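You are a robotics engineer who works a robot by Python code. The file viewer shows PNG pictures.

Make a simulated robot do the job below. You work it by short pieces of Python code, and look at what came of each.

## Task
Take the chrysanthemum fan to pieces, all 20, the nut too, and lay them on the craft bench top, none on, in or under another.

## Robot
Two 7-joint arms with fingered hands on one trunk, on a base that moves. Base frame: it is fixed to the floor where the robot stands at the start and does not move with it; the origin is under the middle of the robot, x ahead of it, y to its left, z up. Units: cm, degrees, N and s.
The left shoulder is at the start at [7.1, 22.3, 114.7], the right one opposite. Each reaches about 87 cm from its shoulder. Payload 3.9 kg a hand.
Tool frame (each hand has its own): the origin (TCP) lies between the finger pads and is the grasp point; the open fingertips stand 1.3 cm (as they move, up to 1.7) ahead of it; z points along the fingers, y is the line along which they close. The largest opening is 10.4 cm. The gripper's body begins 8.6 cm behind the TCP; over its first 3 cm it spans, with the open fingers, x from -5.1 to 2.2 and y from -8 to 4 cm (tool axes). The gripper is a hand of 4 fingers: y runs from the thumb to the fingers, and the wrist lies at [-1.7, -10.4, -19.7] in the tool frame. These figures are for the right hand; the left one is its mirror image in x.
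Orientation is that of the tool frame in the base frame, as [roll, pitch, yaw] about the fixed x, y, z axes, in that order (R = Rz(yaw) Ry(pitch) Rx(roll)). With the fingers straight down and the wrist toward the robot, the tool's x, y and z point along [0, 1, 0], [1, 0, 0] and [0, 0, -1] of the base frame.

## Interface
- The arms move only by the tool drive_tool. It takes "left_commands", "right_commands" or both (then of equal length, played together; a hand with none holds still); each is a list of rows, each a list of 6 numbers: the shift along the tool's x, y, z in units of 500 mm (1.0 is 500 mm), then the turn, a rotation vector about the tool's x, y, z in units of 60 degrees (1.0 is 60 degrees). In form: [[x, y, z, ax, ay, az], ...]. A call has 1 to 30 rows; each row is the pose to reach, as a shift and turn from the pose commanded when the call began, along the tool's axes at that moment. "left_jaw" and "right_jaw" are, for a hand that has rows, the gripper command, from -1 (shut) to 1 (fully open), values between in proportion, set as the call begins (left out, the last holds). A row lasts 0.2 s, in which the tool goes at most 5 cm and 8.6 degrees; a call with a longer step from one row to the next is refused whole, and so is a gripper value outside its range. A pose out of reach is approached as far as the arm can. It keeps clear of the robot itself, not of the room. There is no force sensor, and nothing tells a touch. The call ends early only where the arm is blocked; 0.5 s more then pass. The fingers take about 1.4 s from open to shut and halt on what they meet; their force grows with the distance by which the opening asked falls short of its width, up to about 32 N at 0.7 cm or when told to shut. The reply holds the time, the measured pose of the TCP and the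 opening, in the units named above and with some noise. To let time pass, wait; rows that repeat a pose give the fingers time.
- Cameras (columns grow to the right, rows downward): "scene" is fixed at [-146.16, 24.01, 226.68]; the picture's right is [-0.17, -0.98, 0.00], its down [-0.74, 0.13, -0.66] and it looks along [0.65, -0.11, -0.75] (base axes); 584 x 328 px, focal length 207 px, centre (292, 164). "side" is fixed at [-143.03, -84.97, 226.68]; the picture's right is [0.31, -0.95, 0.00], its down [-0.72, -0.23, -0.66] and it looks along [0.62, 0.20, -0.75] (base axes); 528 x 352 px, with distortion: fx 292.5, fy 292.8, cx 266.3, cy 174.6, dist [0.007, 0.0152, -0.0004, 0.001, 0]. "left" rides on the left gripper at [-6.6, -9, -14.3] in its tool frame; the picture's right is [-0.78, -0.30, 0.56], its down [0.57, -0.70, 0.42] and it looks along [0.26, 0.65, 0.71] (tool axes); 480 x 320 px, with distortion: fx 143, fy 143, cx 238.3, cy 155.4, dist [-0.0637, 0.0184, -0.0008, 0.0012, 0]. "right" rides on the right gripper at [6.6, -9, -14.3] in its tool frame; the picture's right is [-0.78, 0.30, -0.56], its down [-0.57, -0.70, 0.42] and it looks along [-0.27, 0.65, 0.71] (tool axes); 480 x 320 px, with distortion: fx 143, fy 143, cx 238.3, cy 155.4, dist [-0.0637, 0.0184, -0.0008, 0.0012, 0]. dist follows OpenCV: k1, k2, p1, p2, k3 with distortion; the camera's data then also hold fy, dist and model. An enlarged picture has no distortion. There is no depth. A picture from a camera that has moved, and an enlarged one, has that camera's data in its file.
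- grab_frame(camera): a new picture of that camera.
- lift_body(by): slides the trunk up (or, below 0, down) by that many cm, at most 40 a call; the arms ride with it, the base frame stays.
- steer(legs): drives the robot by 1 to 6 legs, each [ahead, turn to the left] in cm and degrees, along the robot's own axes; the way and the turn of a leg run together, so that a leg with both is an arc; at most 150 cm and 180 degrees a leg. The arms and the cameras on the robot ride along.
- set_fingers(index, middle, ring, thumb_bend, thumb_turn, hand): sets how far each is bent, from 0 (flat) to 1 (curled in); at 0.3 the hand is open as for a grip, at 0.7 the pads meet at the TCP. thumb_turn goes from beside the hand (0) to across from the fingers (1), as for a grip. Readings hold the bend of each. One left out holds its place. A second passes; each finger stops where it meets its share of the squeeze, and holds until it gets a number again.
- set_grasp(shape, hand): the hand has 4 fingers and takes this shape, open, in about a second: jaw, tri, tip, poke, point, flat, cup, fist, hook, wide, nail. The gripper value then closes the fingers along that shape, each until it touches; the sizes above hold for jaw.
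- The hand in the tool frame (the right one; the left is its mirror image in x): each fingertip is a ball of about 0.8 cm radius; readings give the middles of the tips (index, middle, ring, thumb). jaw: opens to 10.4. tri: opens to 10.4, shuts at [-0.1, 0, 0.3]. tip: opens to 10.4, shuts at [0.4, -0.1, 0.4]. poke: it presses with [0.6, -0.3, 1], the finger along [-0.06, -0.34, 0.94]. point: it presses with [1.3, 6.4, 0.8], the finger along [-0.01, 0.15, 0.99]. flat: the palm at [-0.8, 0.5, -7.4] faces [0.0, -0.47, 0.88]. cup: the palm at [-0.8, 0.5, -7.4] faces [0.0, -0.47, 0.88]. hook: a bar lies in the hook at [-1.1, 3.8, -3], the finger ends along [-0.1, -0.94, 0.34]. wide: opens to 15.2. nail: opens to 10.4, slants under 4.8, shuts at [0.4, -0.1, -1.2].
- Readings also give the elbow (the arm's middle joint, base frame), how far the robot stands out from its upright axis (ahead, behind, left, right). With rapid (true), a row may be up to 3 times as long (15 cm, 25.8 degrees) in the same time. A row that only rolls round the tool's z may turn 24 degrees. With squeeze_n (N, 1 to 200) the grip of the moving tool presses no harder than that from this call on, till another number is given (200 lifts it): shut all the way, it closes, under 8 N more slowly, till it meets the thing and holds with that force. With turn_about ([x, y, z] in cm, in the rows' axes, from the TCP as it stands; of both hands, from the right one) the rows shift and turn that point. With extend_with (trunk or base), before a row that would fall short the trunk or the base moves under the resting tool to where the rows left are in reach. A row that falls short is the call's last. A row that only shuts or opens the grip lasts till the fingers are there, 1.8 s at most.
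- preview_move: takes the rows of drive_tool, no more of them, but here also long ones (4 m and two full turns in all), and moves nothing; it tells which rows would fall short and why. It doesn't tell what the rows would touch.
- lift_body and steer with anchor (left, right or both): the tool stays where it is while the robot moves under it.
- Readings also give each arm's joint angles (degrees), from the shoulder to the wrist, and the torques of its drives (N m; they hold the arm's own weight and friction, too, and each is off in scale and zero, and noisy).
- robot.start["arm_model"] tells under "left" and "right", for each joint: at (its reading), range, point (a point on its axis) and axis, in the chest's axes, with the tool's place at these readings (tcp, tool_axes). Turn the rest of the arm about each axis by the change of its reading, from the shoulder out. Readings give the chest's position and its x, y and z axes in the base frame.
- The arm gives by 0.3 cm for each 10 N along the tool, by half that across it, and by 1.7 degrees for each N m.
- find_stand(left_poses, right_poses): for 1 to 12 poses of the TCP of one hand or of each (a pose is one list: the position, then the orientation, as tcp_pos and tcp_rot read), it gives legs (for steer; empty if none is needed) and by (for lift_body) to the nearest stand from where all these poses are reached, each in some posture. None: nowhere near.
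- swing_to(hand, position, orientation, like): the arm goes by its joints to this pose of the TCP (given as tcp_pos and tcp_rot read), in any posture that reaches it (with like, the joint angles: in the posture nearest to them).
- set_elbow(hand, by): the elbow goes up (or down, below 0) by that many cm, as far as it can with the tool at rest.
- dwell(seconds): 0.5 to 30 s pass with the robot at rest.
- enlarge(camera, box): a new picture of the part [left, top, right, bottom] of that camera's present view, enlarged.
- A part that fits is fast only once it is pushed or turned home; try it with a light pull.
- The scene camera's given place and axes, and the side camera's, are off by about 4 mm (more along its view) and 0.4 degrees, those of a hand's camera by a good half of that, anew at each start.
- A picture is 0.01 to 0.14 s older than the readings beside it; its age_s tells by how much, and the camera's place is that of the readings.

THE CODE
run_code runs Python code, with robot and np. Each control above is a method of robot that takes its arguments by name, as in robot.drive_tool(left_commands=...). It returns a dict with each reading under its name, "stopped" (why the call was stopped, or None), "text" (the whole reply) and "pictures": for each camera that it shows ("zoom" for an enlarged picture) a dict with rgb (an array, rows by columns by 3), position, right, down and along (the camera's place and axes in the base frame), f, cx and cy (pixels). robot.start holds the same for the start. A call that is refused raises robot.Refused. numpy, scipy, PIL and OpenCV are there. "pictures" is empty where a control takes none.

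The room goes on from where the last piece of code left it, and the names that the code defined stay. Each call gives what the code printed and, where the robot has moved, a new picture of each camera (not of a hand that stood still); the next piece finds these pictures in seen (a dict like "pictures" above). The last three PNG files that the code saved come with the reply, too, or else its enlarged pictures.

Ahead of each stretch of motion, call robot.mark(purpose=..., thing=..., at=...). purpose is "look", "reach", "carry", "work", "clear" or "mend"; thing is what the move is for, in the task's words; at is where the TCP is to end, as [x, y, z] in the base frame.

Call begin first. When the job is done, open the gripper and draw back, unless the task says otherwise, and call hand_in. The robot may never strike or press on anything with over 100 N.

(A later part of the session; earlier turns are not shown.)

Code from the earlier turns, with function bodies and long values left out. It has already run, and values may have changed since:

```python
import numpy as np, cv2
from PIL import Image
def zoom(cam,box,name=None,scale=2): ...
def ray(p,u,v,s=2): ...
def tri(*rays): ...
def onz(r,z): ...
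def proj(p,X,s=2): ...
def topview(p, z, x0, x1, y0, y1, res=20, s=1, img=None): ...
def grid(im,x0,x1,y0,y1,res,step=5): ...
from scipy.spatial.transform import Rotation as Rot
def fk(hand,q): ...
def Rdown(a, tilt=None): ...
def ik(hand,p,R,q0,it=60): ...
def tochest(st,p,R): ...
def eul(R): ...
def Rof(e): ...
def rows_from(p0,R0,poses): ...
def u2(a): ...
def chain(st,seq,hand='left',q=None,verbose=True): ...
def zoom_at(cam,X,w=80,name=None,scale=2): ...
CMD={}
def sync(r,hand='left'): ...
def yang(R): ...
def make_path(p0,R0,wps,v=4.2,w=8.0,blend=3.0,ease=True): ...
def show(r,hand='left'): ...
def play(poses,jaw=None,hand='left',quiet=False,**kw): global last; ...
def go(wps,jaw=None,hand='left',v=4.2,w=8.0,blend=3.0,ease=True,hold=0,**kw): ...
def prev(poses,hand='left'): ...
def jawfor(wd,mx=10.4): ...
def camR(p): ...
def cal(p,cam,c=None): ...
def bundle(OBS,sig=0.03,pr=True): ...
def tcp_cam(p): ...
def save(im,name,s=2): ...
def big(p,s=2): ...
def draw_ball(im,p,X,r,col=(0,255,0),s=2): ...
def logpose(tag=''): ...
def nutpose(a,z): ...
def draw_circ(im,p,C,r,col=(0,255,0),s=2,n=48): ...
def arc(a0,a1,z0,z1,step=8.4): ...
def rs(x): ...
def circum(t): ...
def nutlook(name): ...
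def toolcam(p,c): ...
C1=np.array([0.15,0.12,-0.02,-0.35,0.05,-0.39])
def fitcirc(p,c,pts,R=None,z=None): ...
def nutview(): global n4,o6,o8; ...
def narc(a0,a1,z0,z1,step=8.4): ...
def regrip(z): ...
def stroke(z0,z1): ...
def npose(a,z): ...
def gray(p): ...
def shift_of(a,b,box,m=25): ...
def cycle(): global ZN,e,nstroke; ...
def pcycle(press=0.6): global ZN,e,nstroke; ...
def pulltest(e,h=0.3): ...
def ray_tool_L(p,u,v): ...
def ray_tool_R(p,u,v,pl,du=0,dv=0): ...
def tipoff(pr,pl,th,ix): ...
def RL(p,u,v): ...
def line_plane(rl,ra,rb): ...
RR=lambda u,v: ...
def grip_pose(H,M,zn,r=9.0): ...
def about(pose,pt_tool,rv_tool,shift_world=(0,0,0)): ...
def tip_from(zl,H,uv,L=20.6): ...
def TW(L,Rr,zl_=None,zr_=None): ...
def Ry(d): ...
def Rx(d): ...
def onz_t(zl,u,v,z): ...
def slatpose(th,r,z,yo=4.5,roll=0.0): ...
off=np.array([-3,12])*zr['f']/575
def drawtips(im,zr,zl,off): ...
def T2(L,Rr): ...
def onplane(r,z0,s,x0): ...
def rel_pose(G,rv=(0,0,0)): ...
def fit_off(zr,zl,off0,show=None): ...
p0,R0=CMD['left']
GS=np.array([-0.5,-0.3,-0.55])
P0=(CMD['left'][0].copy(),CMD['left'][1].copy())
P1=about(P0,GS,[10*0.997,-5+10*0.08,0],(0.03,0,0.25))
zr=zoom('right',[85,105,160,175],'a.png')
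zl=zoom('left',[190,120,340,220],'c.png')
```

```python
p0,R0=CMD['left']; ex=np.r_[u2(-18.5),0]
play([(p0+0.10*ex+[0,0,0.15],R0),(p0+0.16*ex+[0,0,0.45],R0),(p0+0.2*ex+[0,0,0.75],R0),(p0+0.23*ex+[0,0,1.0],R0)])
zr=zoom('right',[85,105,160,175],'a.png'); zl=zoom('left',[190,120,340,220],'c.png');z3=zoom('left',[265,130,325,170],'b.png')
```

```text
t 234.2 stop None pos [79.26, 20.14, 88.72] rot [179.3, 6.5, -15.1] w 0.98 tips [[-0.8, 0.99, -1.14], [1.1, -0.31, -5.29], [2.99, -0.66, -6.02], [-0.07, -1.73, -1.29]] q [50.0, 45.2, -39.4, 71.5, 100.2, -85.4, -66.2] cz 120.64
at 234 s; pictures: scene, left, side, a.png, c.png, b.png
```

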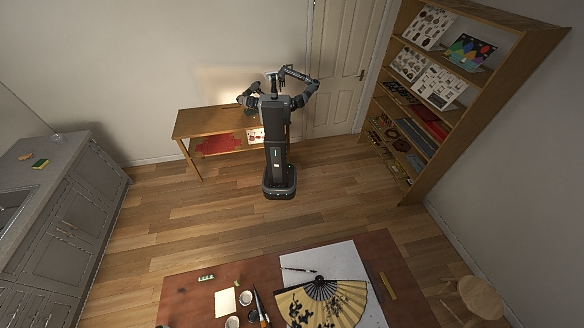

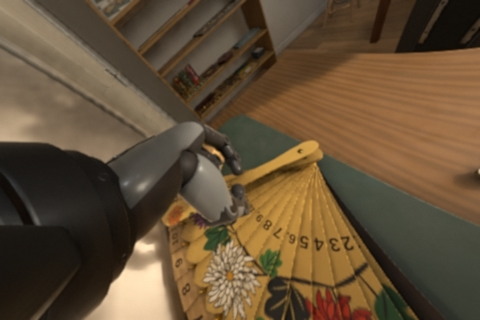

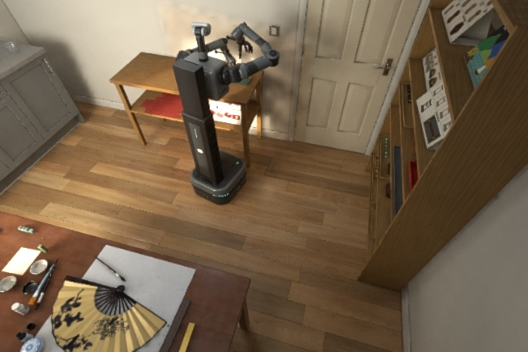

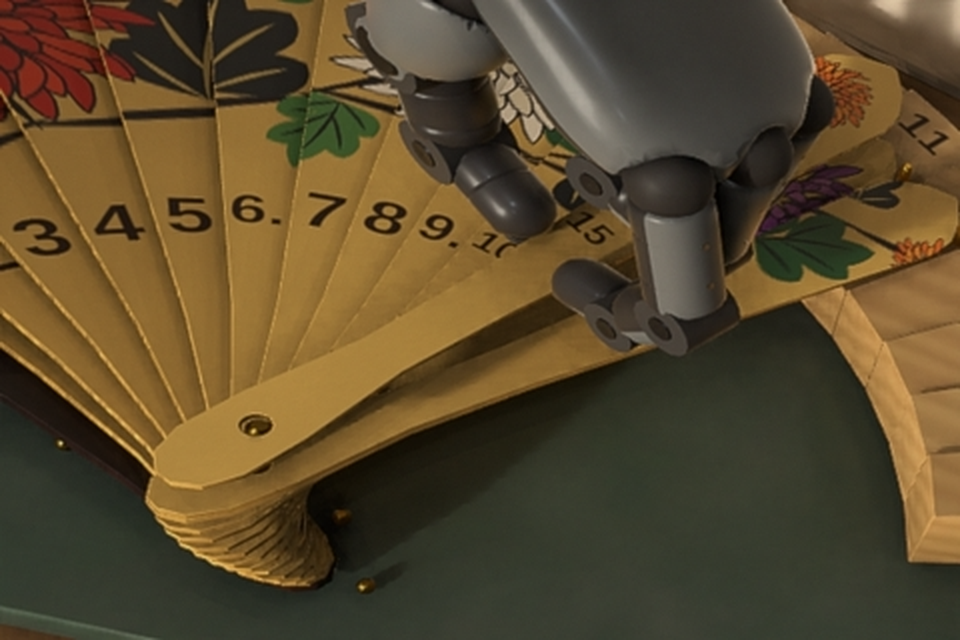

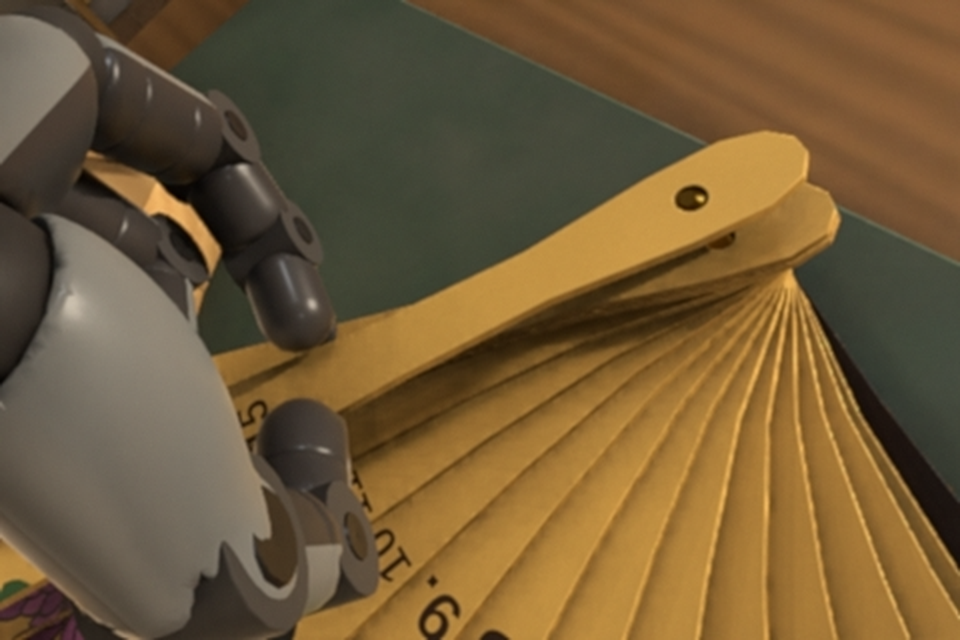

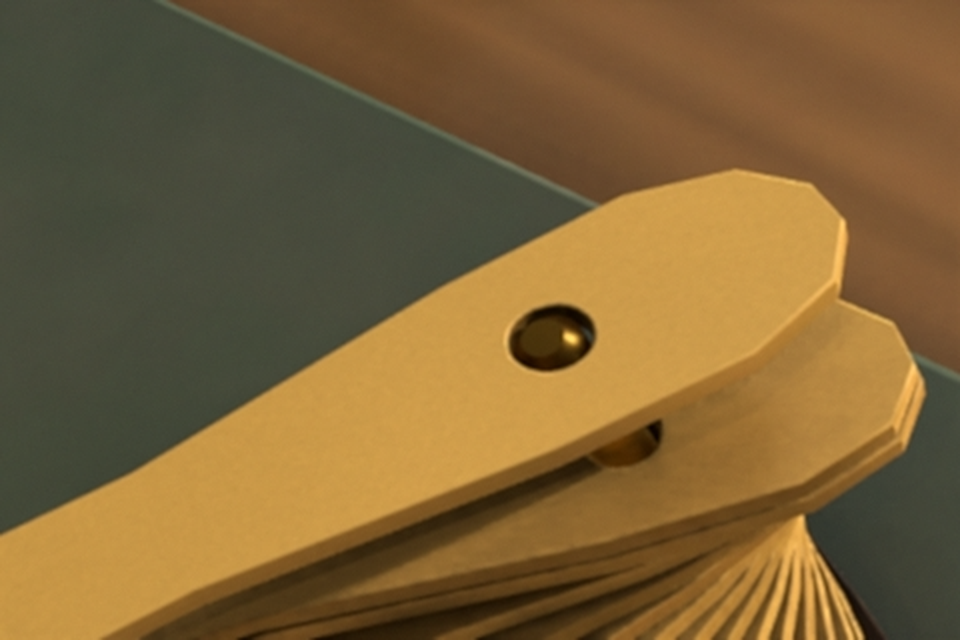

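```python
Hh,e_=T2((691,197),(256,425)); print(Hh,e_)
ee=np.array([-0.5,-0.3,-0.62])-Hh; print('yaw',np.degrees(np.arctan2(ee[1],ee[0])),'pitch up',-np.degrees(np.arctan2(ee[2],ee[0])))
def carry_path(px,py,a=7.0,pitch=-6.0,zc=92.5,zr_=81.95,lift=1.2,lean=(0.1,-0.03)):
    p0,R0=CMD['left']; a0=yang(R0)
    Rp=Rdown(a)@Ry(pitch); pp=np.array([px,py,zr_])
    Rm=Rdown(a0+0.12*(a-a0))@Ry(pitch)
    pm=p0+[0.3,1.5,0]; pm[2]=max(zc,p0[2]+lift+1.5)
    q=np.array([px+(pm[0]-px)*0.15,py-4.0,88.5])
    return [(p0+[lean[0]*lift,lean[1]*lift,lift],R0,0.7),(pm,Rm,2.2),(q,Rdown(a-4)@Ry(pitch),4.4),(pp+[0,0,1.6],Rp,2.6),(pp,Rp,0.8)]
wps=carry_path(81.5,60.3)
ps=make_path(*CMD['left'],wps,blend=2.5); print(len(ps),prev(ps))
for p,R in ps[::2]: print(p.round(1),round(yang(R)),'tip',(p+R@[13,0.7,-2.3]).round(1),'butt',(p+R@[-10,-1,0.7]).round(1))
```

```text
[-8.07 -0.72  0.54] [0.0, 0.0]
yaw 3.1756381547332095 pitch up 8.712033935699129
22 every row is in reach
left fingertips at the last pose, as now bent (base frame): [[82.7, 59.5, 83.0], [81.1, 61.7, 87.0], [80.6, 63.6, 87.5], [79.9, 59.9, 83.1]]
[79.3 20.4 89.1] -105 tip [91.9 16.3 89.9] butt [69.9 23.9 89.6]
[79.4 20.8 90.7] -101 tip [92.2 17.6 91.5] butt [69.8 23.7 91.1]
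[79.7 24.  92.2] -86 tip [92.9 24.3 93.2] butt [69.6 24.3 92.6]
[79.9 29.6 91.6] -70 tip [92.6 33.3 92.5] butt [70.2 27.2 92. ]
[80.2 35.2 91. ] -55 tip [91.4 42.1 91.9] butt [71.4 30.3 91.3]
[80.5 40.8 90.3] -40 tip [89.4 50.5 91.2] butt [73.3 33.7 90.7]
[80.7 46.4 89.7] -24 tip [86.8 58.1 90.6] butt [75.7 37.6 90. ]
[81. 52. 89.] -9 tip [83.7 64.9 89.9] butt [78.5 42.2 89.4]
[81.3 57.  87.5] 4 tip [81.1 70.2 88.4] butt [80.9 46.9 87.8]
[81.5 60.  83.8] 7 tip [80.6 73.1 84.7] butt [81.7 49.9 84.1]
[81.5 60.3 82.3] 7 tip [80.6 73.5 83.2] butt [81.7 50.2 82.6]
at 234 s; pictures: scene, side
```

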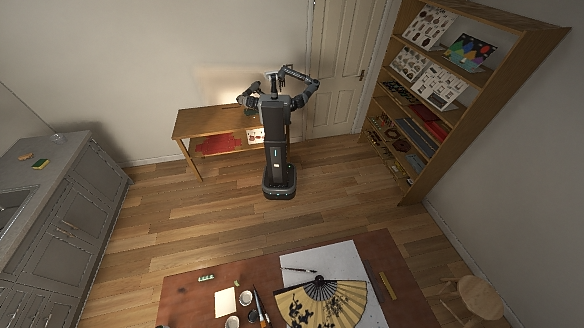

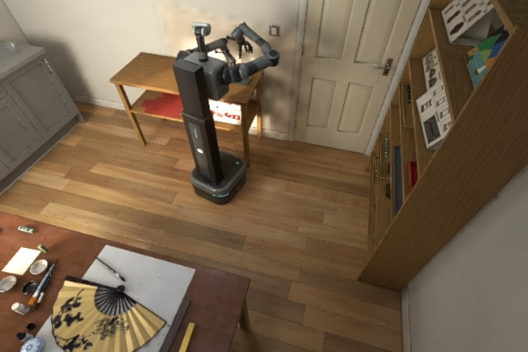

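```python
wps=carry_path(81.3,60.5,a=6.0,pitch=-7.5)
robot.mark(purpose='carry',thing='slat 15',at=[81.3,60.5,81.95])
go(wps,blend=2.5)
zb=zoom('left',[120,100,360,260],'b.png')
robot.mark(purpose='clear',thing='slat 15',at=[81.3,60.5,84.5])
play([CMD['left']],jaw=jawfor(3.2))
zl=zoom('left',[120,100,360,260],'c.png'); zr=zoom('right',[85,105,160,175],'a.png')
```

```text
t 238.9 stop None pos [81.36, 60.19, 81.81] rot [179.8, 7.5, 95.5] w 0.92 tips [[-0.81, 0.96, -1.23], [1.12, -0.39, -5.36], [2.99, -0.57, -6.15], [0.03, -1.61, -1.23]] q [5.8, 77.3, -26.4, 80.7, 73.7, -30.4, 22.0] cz 121.04
t 240.2 stop None pos [81.35, 60.18, 81.84] rot [179.8, 7.5, 95.5] w 3.2 tips [[-0.95, 2.34, -1.12], [1.12, -0.34, -4.76], [2.99, -0.71, -5.43], [0.0, -2.56, -1.29]] q [5.7, 77.3, -26.4, 80.7, 73.6, -30.4, 22.1] cz 121.05
at 240 s; pictures: scene, left, side, b.png, c.png, a.png
```

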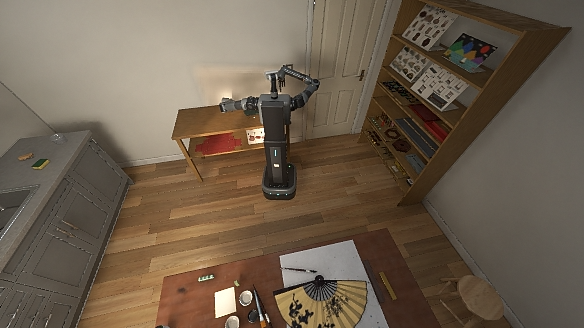

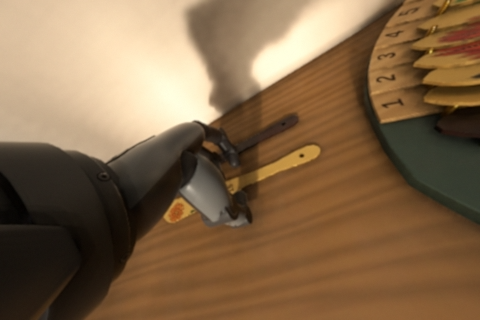

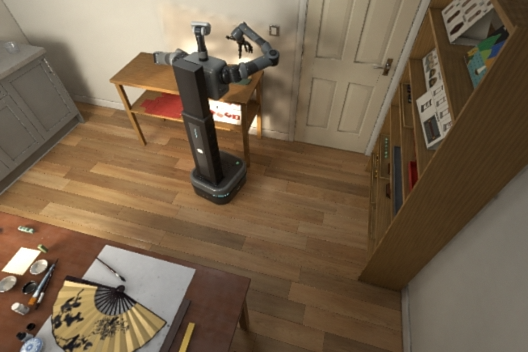

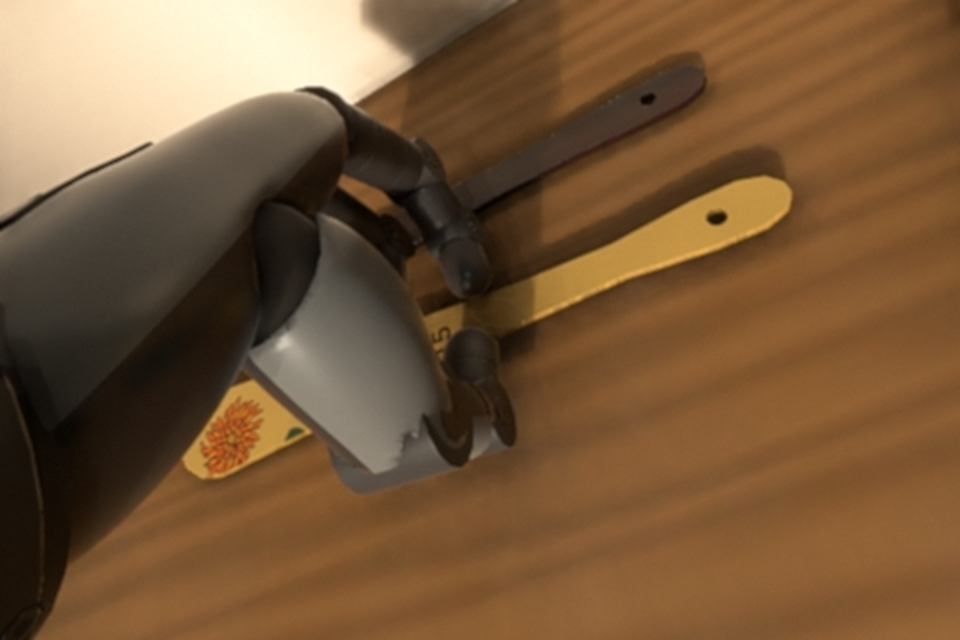

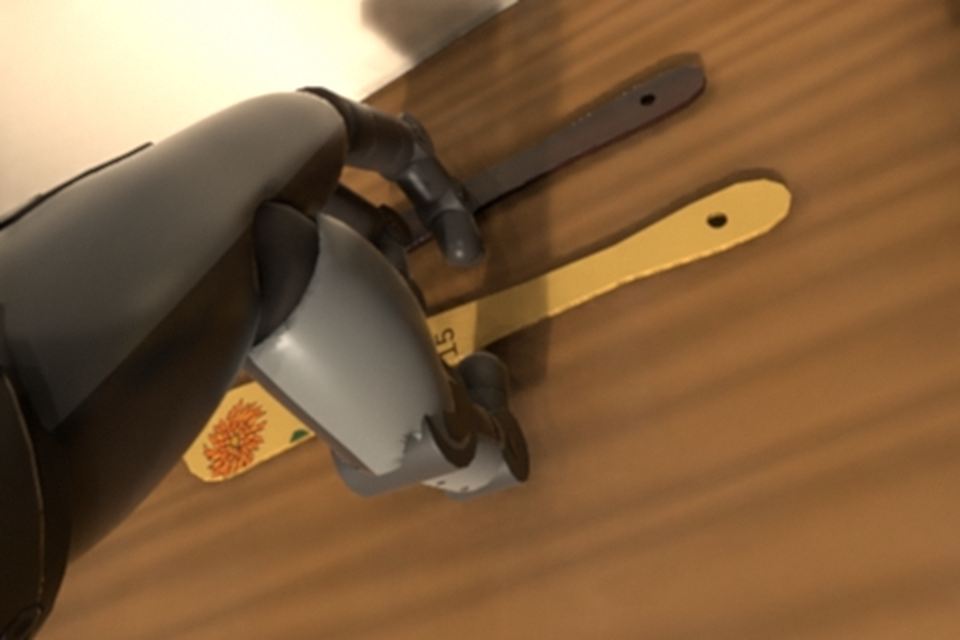

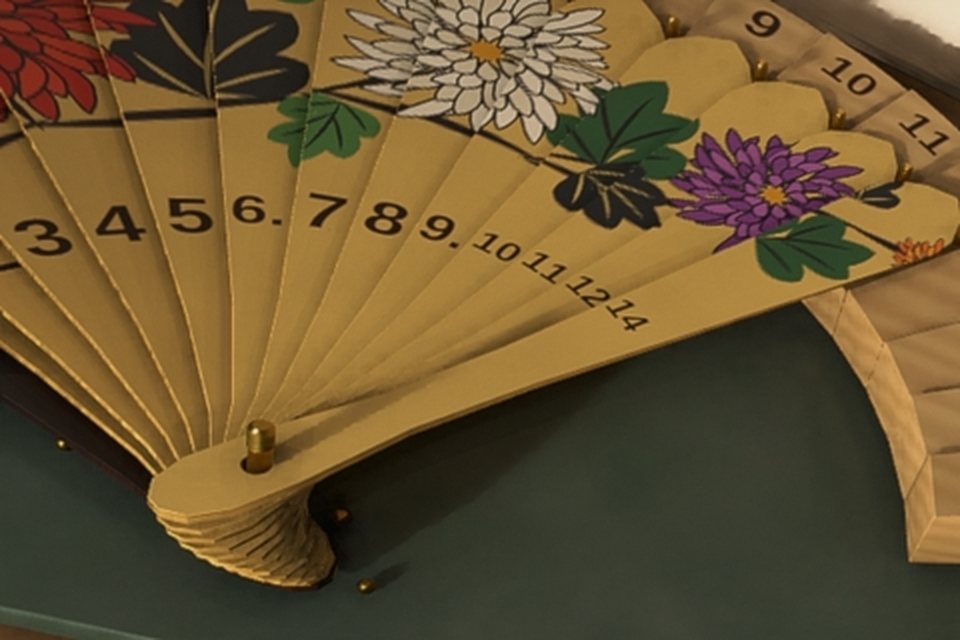

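```python
za=zoom('right',[100,128,150,161],'a.png'); zb=zoom('right',[135,110,185,143],'b.png')
for n in ['a.png','b.png']:
    im=np.array(Image.open(n)).astype(float); im=(255*np.clip(im/200,0,1)**1.1).astype(np.uint8); Image.fromarray(im).save(n)
```

```text
at 240 s; pictures: a.png, b.png
```

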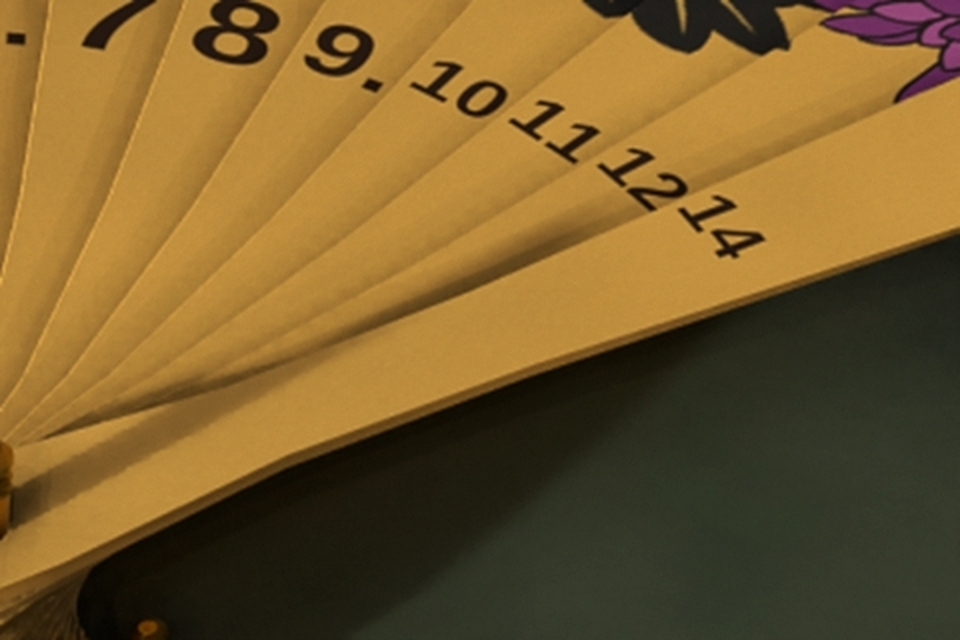

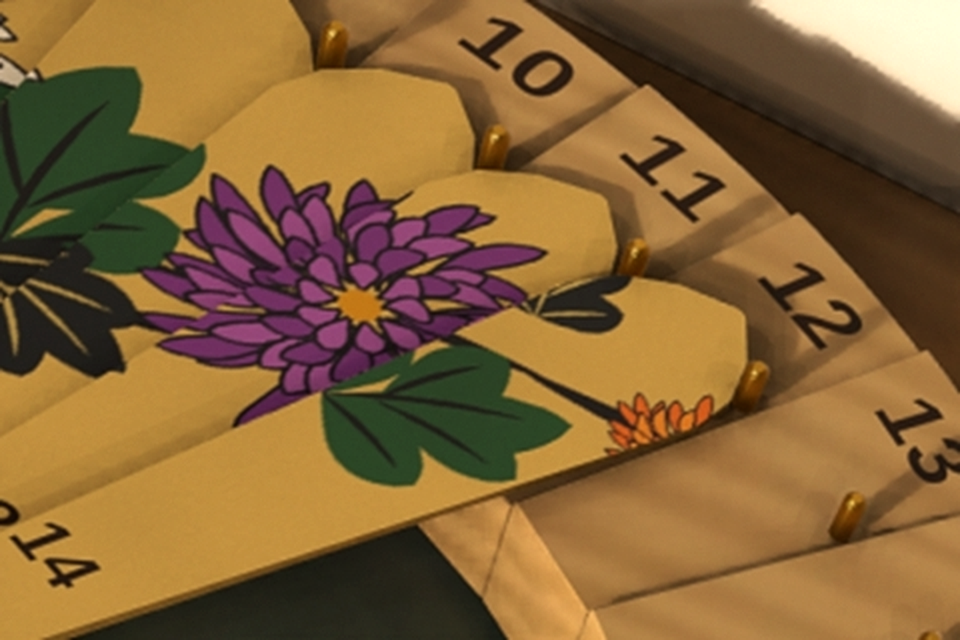

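```python
def return_path(H,side=-0.25):
    p0,R0=CMD['left']; a0=yang(R0); a1=yang(H[1])
    s=R0@[0,side,0]; s[2]=0
    pm=np.array([p0[0]+(H[0][0]-p0[0])*0.25,p0[1]-8.0,90.5])
    return [(p0+s+[0,0,2.2],R0,1.3),(pm,Rdown(a0+0.2*(a1-a0)),4.4),(H[0]+[0,2.0,3.3],Rdown(a1+0.06*(a0-a1)),4.4),(H[0],H[1],1.6)]
POST=np.array([71.7,23.35])
H1=slatpose(-30.0,7.5,88.2,yo=3.5)
ps=make_path(*CMD['left'],return_path(H1),blend=2.5); t=prev(ps); print(len(ps),t)
assert 'every row' in t
robot.mark(purpose='reach',thing='slat 14',at=[float(x) for x in H1[0]])
play(ps,jaw=jawfor(2.9))
logpose('hover14')
zr=zoom('right',[85,105,160,175],'a.png'); zl=zoom('left',[190,120,340,220],'c.png'); z2=zoom('left',[235,155,305,200],'b.png')
```

```text
20 every row is in reach
left fingertips at the last pose, as now bent (base frame): [[76.6, 17.3, 88.7], [79.6, 18.8, 92.4], [81.5, 18.3, 93.1], [79.6, 21.2, 89.0]]
t 244.7 stop None pos [78.42, 19.04, 87.75] rot [179.9, -0.4, -26.7] w 2.99 tips [[-0.87, 2.16, -1.15], [1.14, -0.3, -4.58], [2.99, -0.71, -5.43], [-0.1, -2.27, -1.28]] q [48.3, 44.9, -40.1, 75.5, 98.5, -85.0, -76.7] cz 120.96
hover14 cmd [78.58 19.22 87.72] read-cmd [-0.16 -0.18  0.03] cam-cmd [-0.03  0.02  0.12] rot [-0.22 -0.24 -0.15]
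at 245 s; pictures: scene, left, side, a.png, c.png, b.png
```

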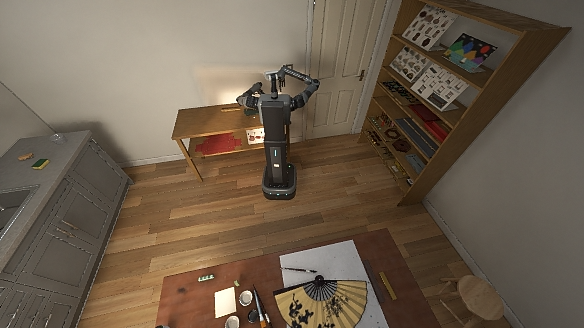

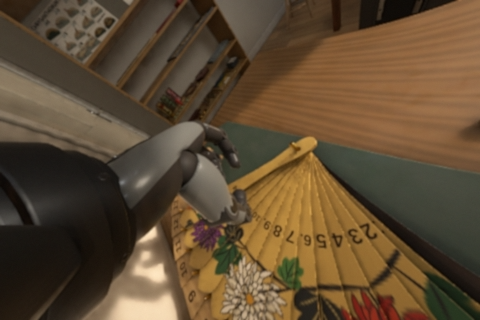

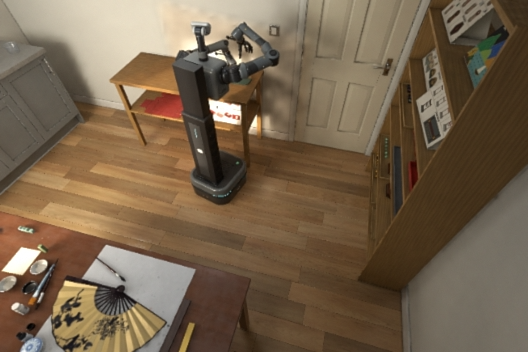

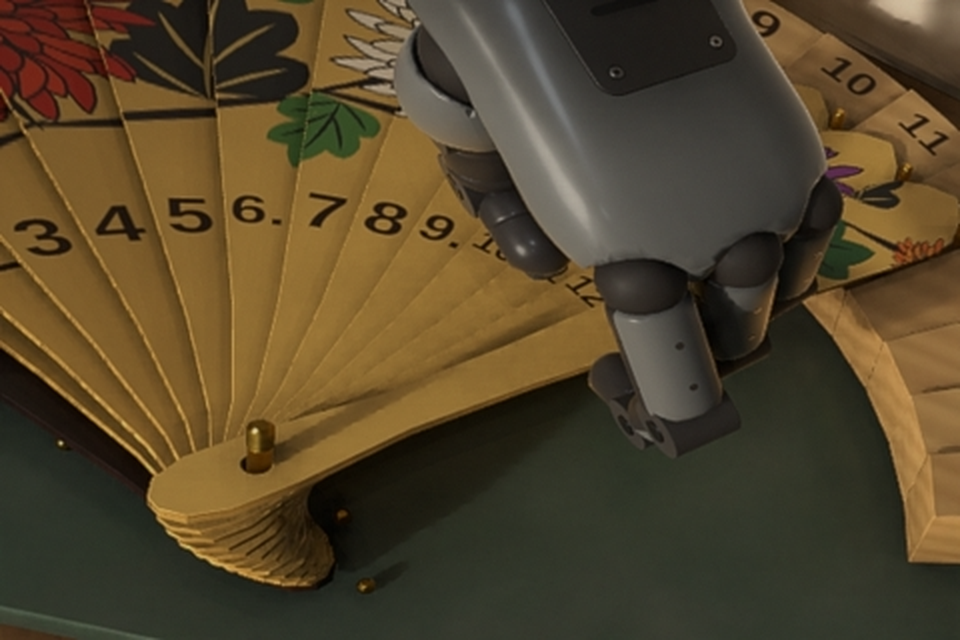

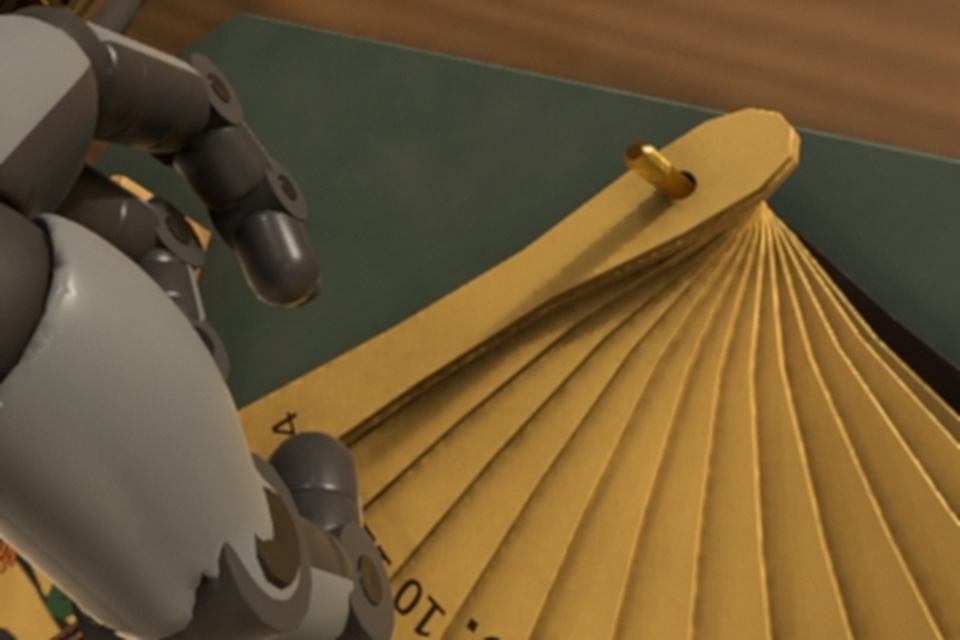

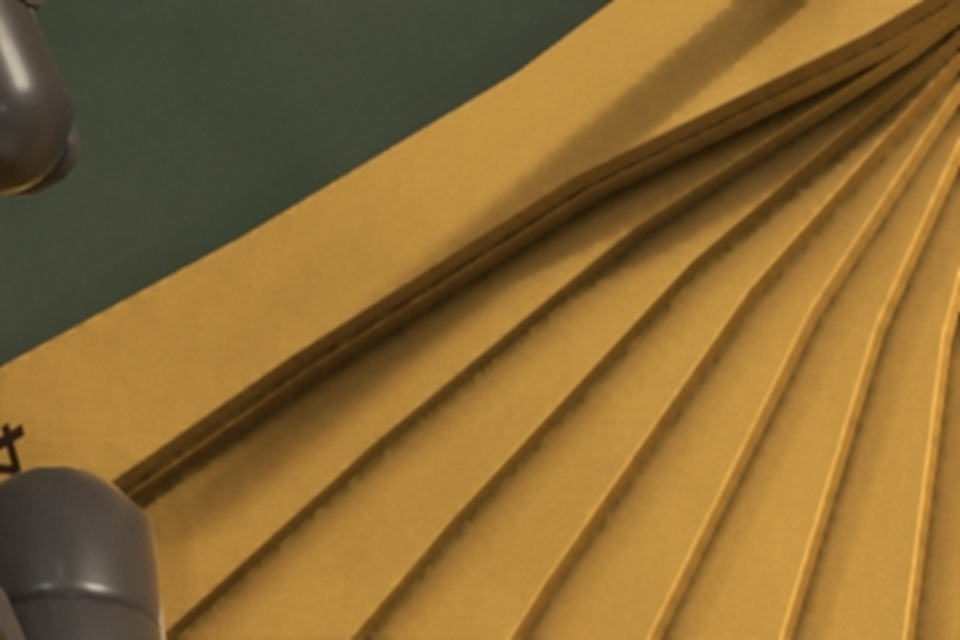

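```python
im=np.array(Image.open('a.png')); drawtips(im,zr,zl,off); Image.fromarray(im[180:470,420:800]).resize((1140,870),Image.LANCZOS).save('a.png')
def W(X): return (CMD['left'][0]+CMD['left'][1]@np.array(X)).round(2)
for nm,L,Rr in [('hole',(678,184),(257,463)),('top',(635,151),(261,426))]:
    X,e=T2(L,Rr); print(nm,X,e,W(X))
for nm,L,Ra,Rb in [('left',(345,434),(590,303),(480,345)),('right',(300,378),(580,371),(470,408)),('leftW',(550,297),(480,345),(380,385)),('rightW',(527,247),(470,408),(410,428))]:
    X=line_plane(ray_tool_L(zl,*L),ray_tool_R(zr,*Ra,zl,*off),ray_tool_R(zr,*Rb,zl,*off)); print(nm,X,W(X))
z3=zoom('left',[265,130,325,170],'c.png'); z4=zoom('right',[85,145,121,169],'b.png')
```

```text
hole [-8.   -0.47  0.35] [0.03, 0.03] [71.63 23.21 87.37]
top [-7.65 -0.49 -1.31] [0.04, 0.04] [71.96 23.07 89.03]
left [-0.25 -1.01  0.54] [78.81 20.23 87.18]
right [0.39 0.84 0.78] [78.56 18.29 86.94]
leftW [-5.1  -1.05  0.27] [74.49 22.43 87.45]
rightW [-5.2   0.25  0.49] [73.82 21.31 87.23]
at 245 s; pictures: a.png, c.png, b.png
```

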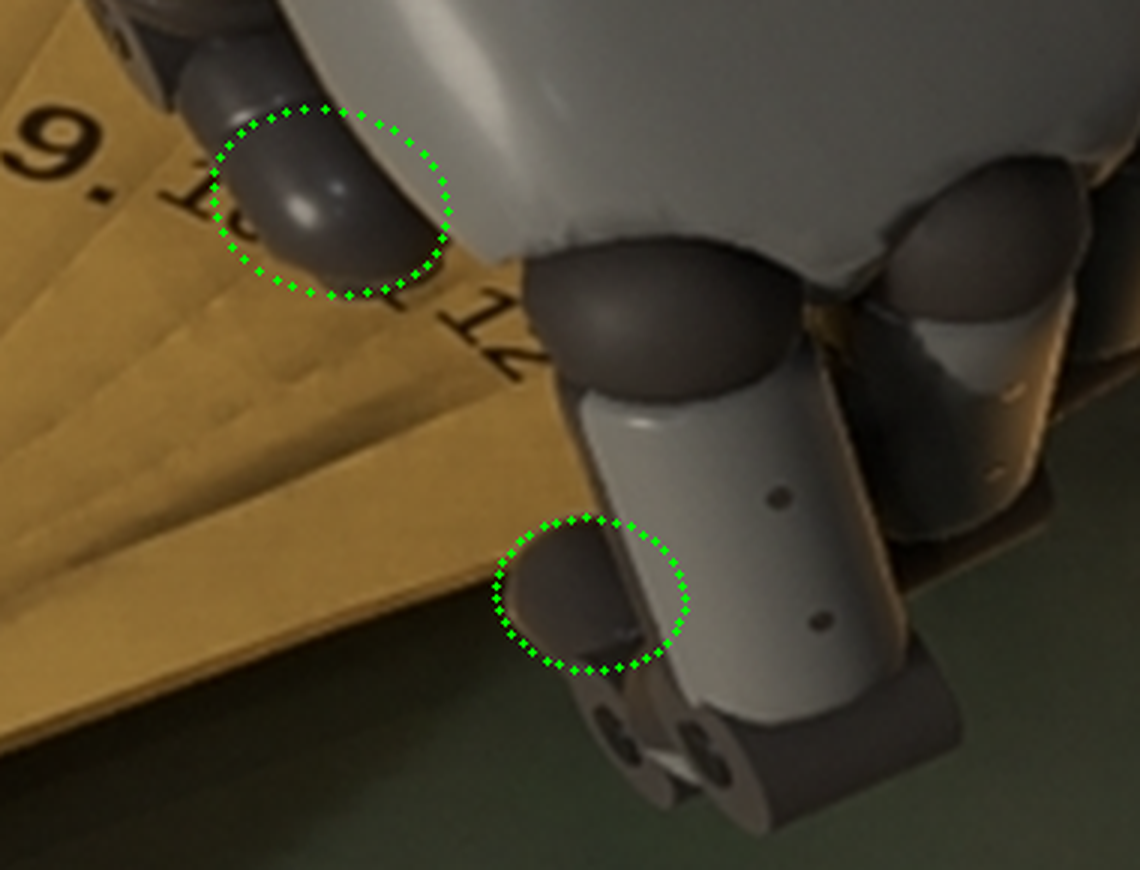

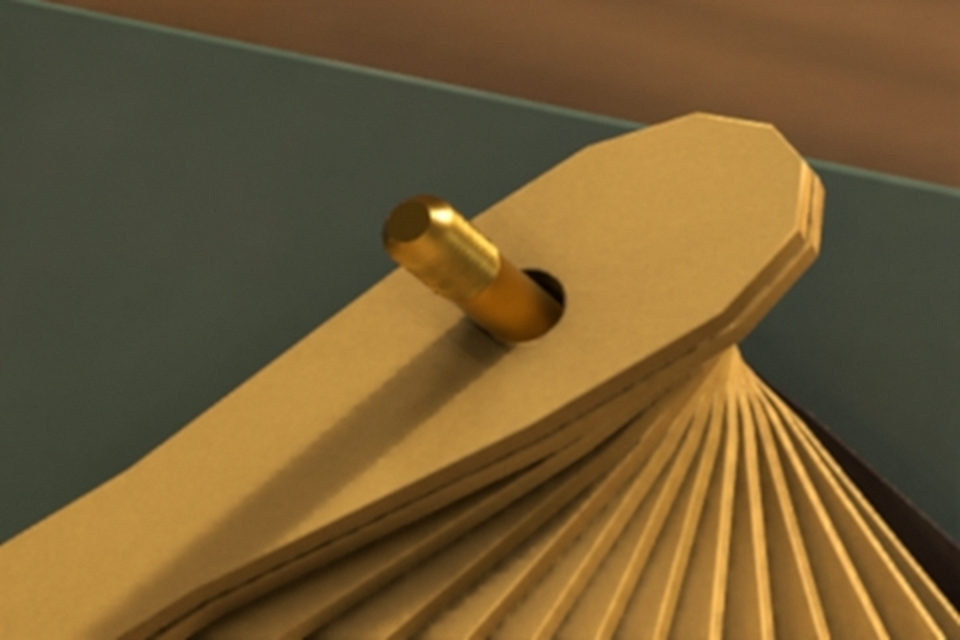

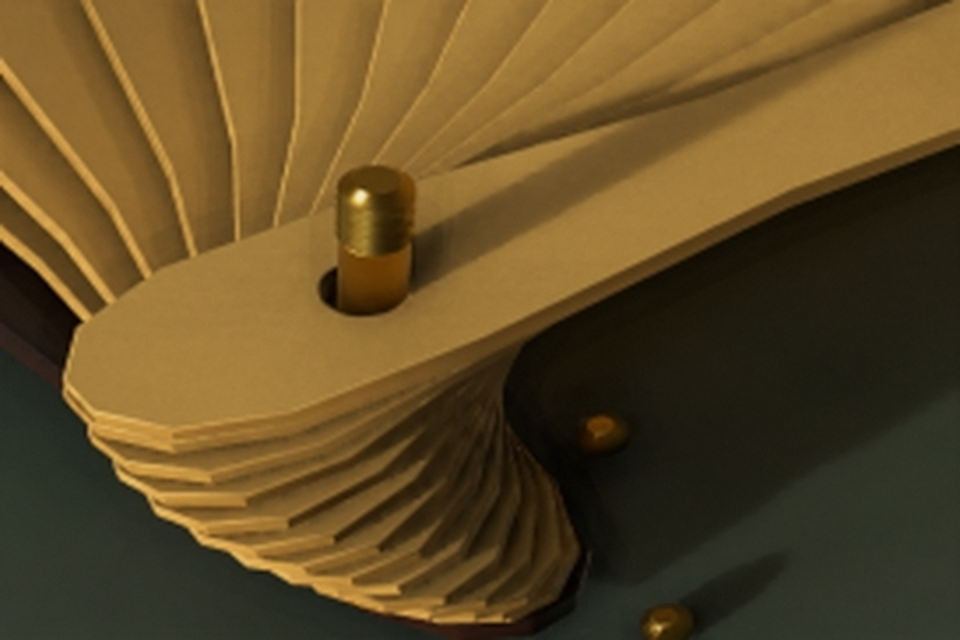

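```python
p0,R0=CMD['left']
S14=dict(c=p0+R0@np.array([0.0,-0.1,0.66]), R=R0@Rot.from_euler('z',5.5,degrees=True).as_matrix()@Ry(-3)@Rx(7))
print(S14['c'])
Hh=(S14['c']-S14['R']@np.array([0.1,-0.05,3.4]),S14['R'])
robot.mark(purpose='reach',thing='slat 14',at=[float(x) for x in S14['c']])
go([Hh],v=1.2,w=4,quiet=True)
last=robot.set_grasp(shape='tri',hand='left'); show(last)
H2=(S14['c']-S14['R']@np.array([0.1,-0.05,2.4]),S14['R'])
play([CMD['left']],jaw=jawfor(3.2))
logpose('tri')
zr=zoom('right',[85,105,160,175],'a.png'); zl=zoom('left',[190,120,340,220],'c.png')
```

```text
[78.62932255 19.30533173 87.06      ]
t 246.7 stop None pos [78.29, 18.58, 90.52] rot [-172.9, 2.7, -32.2] w 9.11 tips [[-1.2, 5.77, 0.32], [1.08, 5.41, 0.41], [2.99, -0.71, -5.43], [-0.07, -5.88, 0.19]] q [54.1, 43.7, -43.6, 76.1, 95.4, -91.3, -74.3] cz 120.96
t 248.9 stop None pos [78.29, 18.59, 90.52] rot [-172.9, 2.7, -32.2] w 3.21 tips [[-0.93, 2.43, 0.52], [1.12, 2.48, 0.37], [2.99, -0.71, -5.43], [0.02, -2.45, 0.32]] q [54.1, 43.7, -43.6, 76.1, 95.4, -91.3, -74.3] cz 120.96
tri cmd [78.45 18.87 90.43] read-cmd [-0.16 -0.28  0.09] cam-cmd [ 0.09 -0.29  0.19] rot [-0.18 -0.31 -0.13]
at 249 s; pictures: scene, left, side, a.png, c.png
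```

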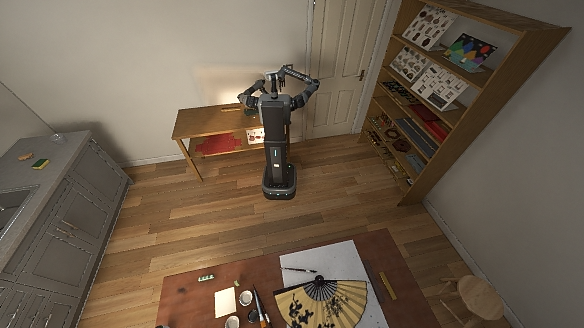

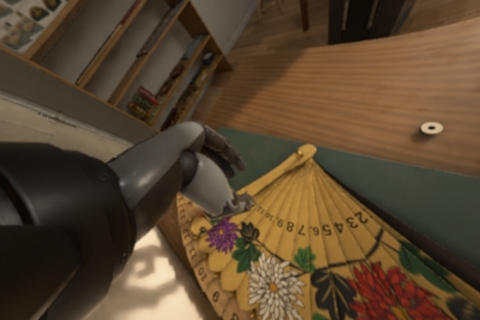

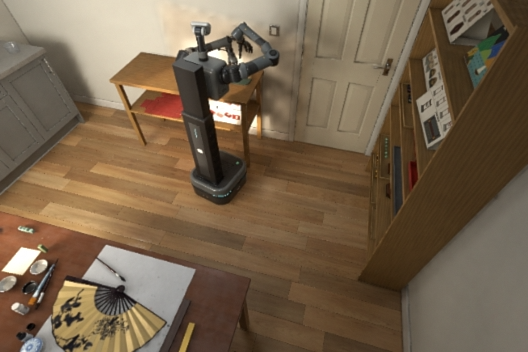

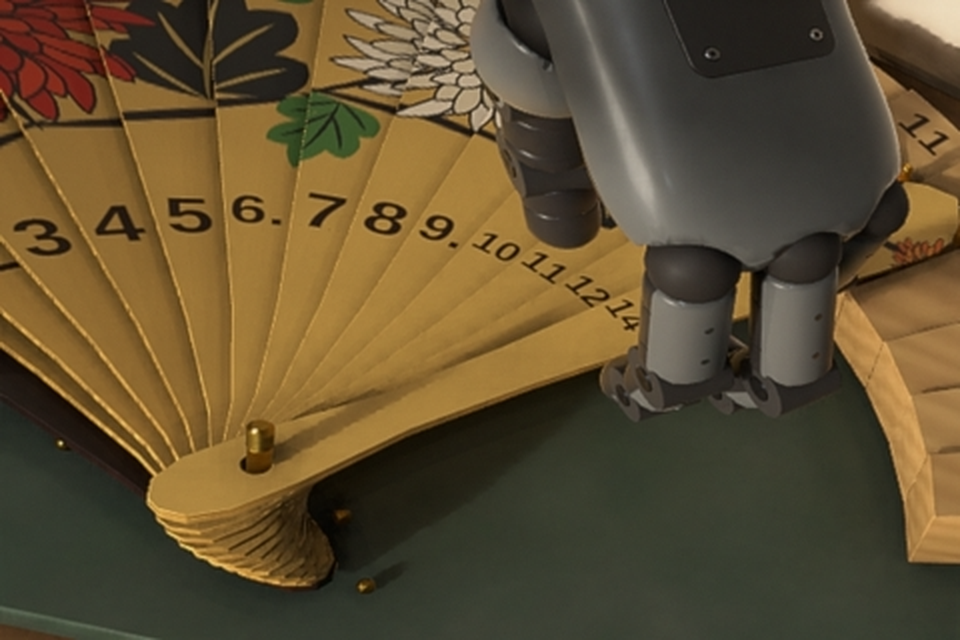

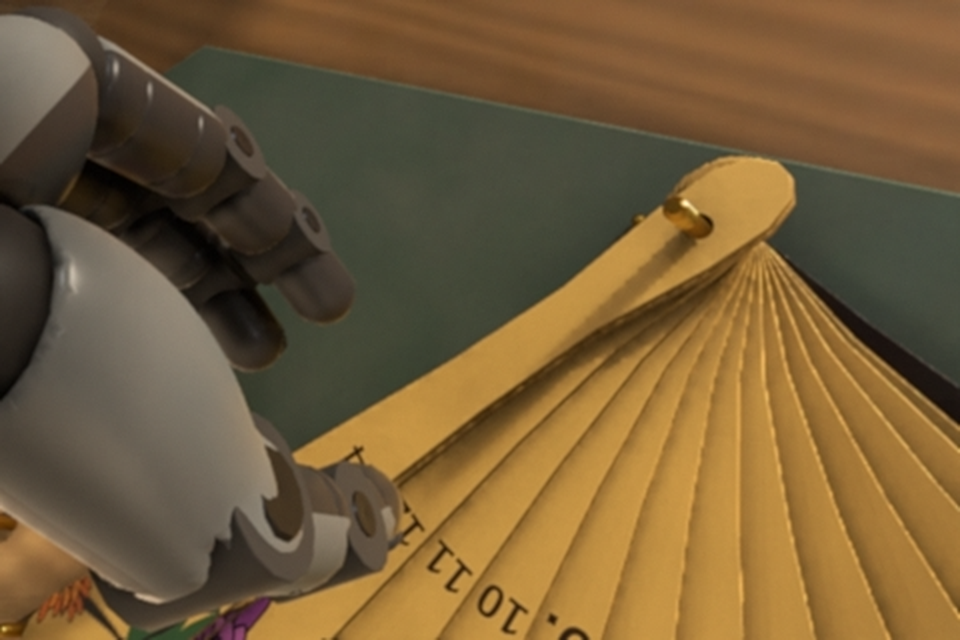

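```python
z3=zoom('left',[225,170,285,210],'c.png'); z4=zoom('right',[110,118,150,145],'b.png')
for n in ['c.png','b.png']:
    im=np.array(Image.open(n)).astype(float); im=(255*(im/255)**0.65).astype(np.uint8); Image.fromarray(im).save(n)
im=np.array(Image.open('c.png')); tc=toolcam(z3,C1); T=last['left_fingertips']
draw_ball(im,tc,T[3],0.87); Image.fromarray(im).save('c.png')
im=np.array(Image.open('b.png')); drawtips(im,z4,z3,off*z4['f']/zr['f']); Image.fromarray(im).save('b.png')
for nm,L,Rr in [('hole',(698,226),(257,463)),('top',(673,204),(261,426)),('10',(503,602),(496,247)),('11',(447,560),(543,268))]:
    X,e=T2(L,Rr); print(nm,X,e,W(X))
```

```text
hole [-8.12  0.24  3.4 ] [0.03, 0.03] [71.51 23.41 87.45]
top [-7.87  0.    1.69] [0.02, 0.02] [71.82 23.26 89.17]
10 [-0.46 -4.03  4.58] [0.04, 0.04] [80.29 23.09 86.4 ]
11 [ 0.15 -2.87  4.18] [0.01, 0.01] [80.19 21.75 86.63]
at 249 s; pictures: c.png, b.png
```

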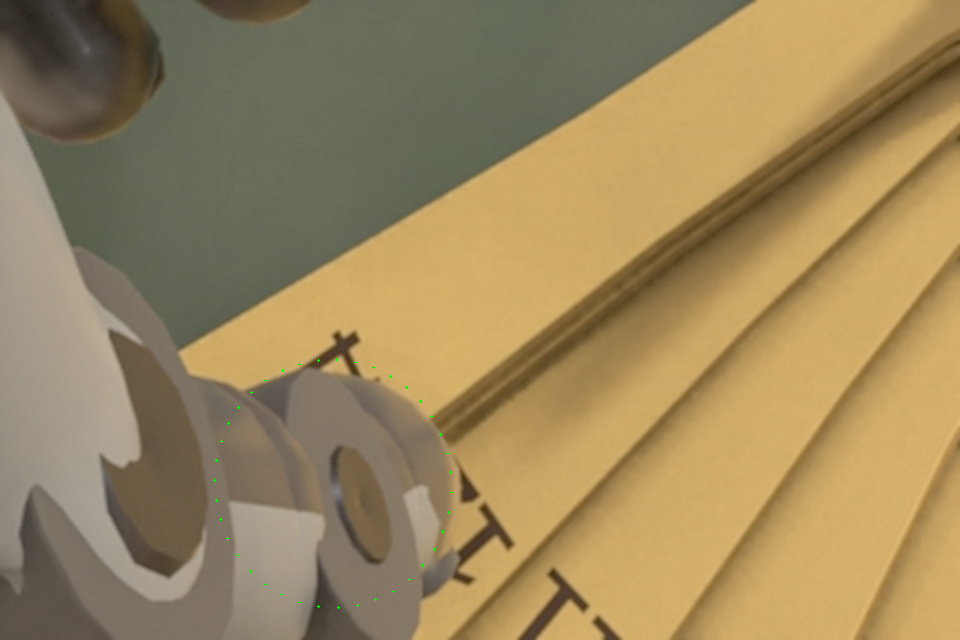

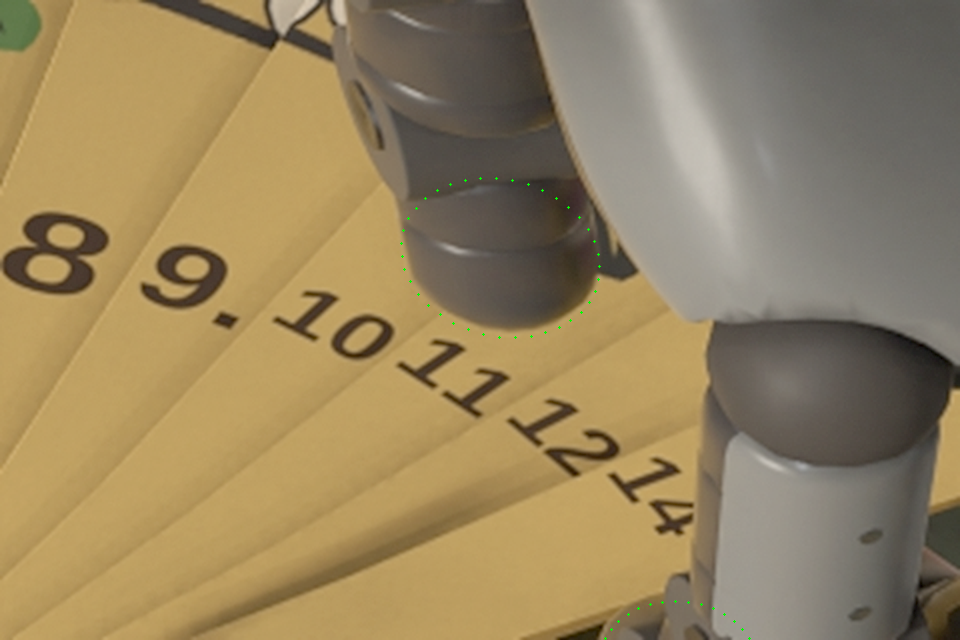

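```python
print('14L',[tuple(map(float,onz_t(z3,*p,3.4))) for p in [(435,412),(680,225),(955,33)]])
print('12L',[tuple(map(float,onz_t(z3,*p,3.92))) for p in [(450,632),(750,322),(955,135)]])
print('14R',[tuple(map(float,onz_t(z3,*p,3.4))) for p in [(185,348),(420,210),(750,2)]])
print('14L',[tuple(map(float,onz_t(zl,*p,3.4))) for p in [(520,388),(600,330)]],'14R',[tuple(map(float,onz_t(zl,*p,3.4))) for p in [(470,348),(560,290)]])
print('12L',[tuple(map(float,onz_t(zl,*p,3.92))) for p in [(520,425),(610,355)]])
print('R cam 14R',[tuple(map(float,(lambda o,d:(o+d*(3.4-o[2])/d[2]).round(2))(*ray_tool_R(zr,*p,zl,*off)))) for p in [(580,368),(470,407),(410,428)]])
print('R cam 14L',[tuple(map(float,(lambda o,d:(o+d*(3.4-o[2])/d[2]).round(2))(*ray_tool_R(zr,*p,zl,*off)))) for p in [(590,305),(480,352),(385,388)]])
```

```text
14L [(0.28, -0.98, 3.4), (-2.46, -0.69, 3.4), (-5.27, -0.52, 3.4)]
12L [(1.11, -2.53, 3.92), (-2.49, -1.52, 3.92), (-4.78, -1.04, 3.92)]
14R [(2.43, 0.89, 3.4), (-0.33, 0.78, 3.4), (-3.93, 0.75, 3.4)]
14L [(-3.2, -0.75, 3.4), (-5.27, -0.58, 3.4)] 14R [(-2.63, 0.7, 3.4), (-5.02, 0.71, 3.4)]
12L [(-2.71, -1.23, 3.92), (-5.12, -0.93, 3.92)]
R cam 14R [(-0.91, 0.61, 3.4), (-3.73, 0.64, 3.4), (-5.14, 0.65, 3.4)]
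R cam 14L [(0.34, -1.08, 3.4), (-2.73, -0.73, 3.4), (-5.04, -0.58, 3.4)]
at 249 s; pictures: none, as the robot has not moved
```

```python
p0,R0=CMD['left']; R1=R0@Rx(-2)
G1=(p0+R0@np.array([-4.1,0.05,2.66]),R1)
robot.mark(purpose='reach',thing='slat 14',at=[float(x) for x in G1[0]])
go([(G1[0]-R0@[0,0,1.3],R1,1.6),(G1[0],R1,0.5)],blend=1.0)
logpose('down14')
zr=zoom('right',[85,105,160,175],'a.png'); zl=zoom('left',[190,120,340,220],'c.png')
```

```text
t 250.6 stop None pos [74.89, 21.2, 87.81] rot [-174.9, 2.6, -32.3] w 3.39 tips [[-0.99, 2.39, 0.33], [1.12, 2.48, 0.37], [2.99, -0.71, -5.43], [-0.01, -2.51, 0.27]] q [46.3, 50.2, -42.7, 85.8, 97.9, -87.9, -74.4] cz 120.76
down14 cmd [75.   21.35 88.  ] read-cmd [-0.11 -0.15 -0.19] cam-cmd [-0.05 -0.03 -0.05] rot [-0.09 -0.33 -0.18]
at 251 s; pictures: scene, left, side, a.png, c.png
```

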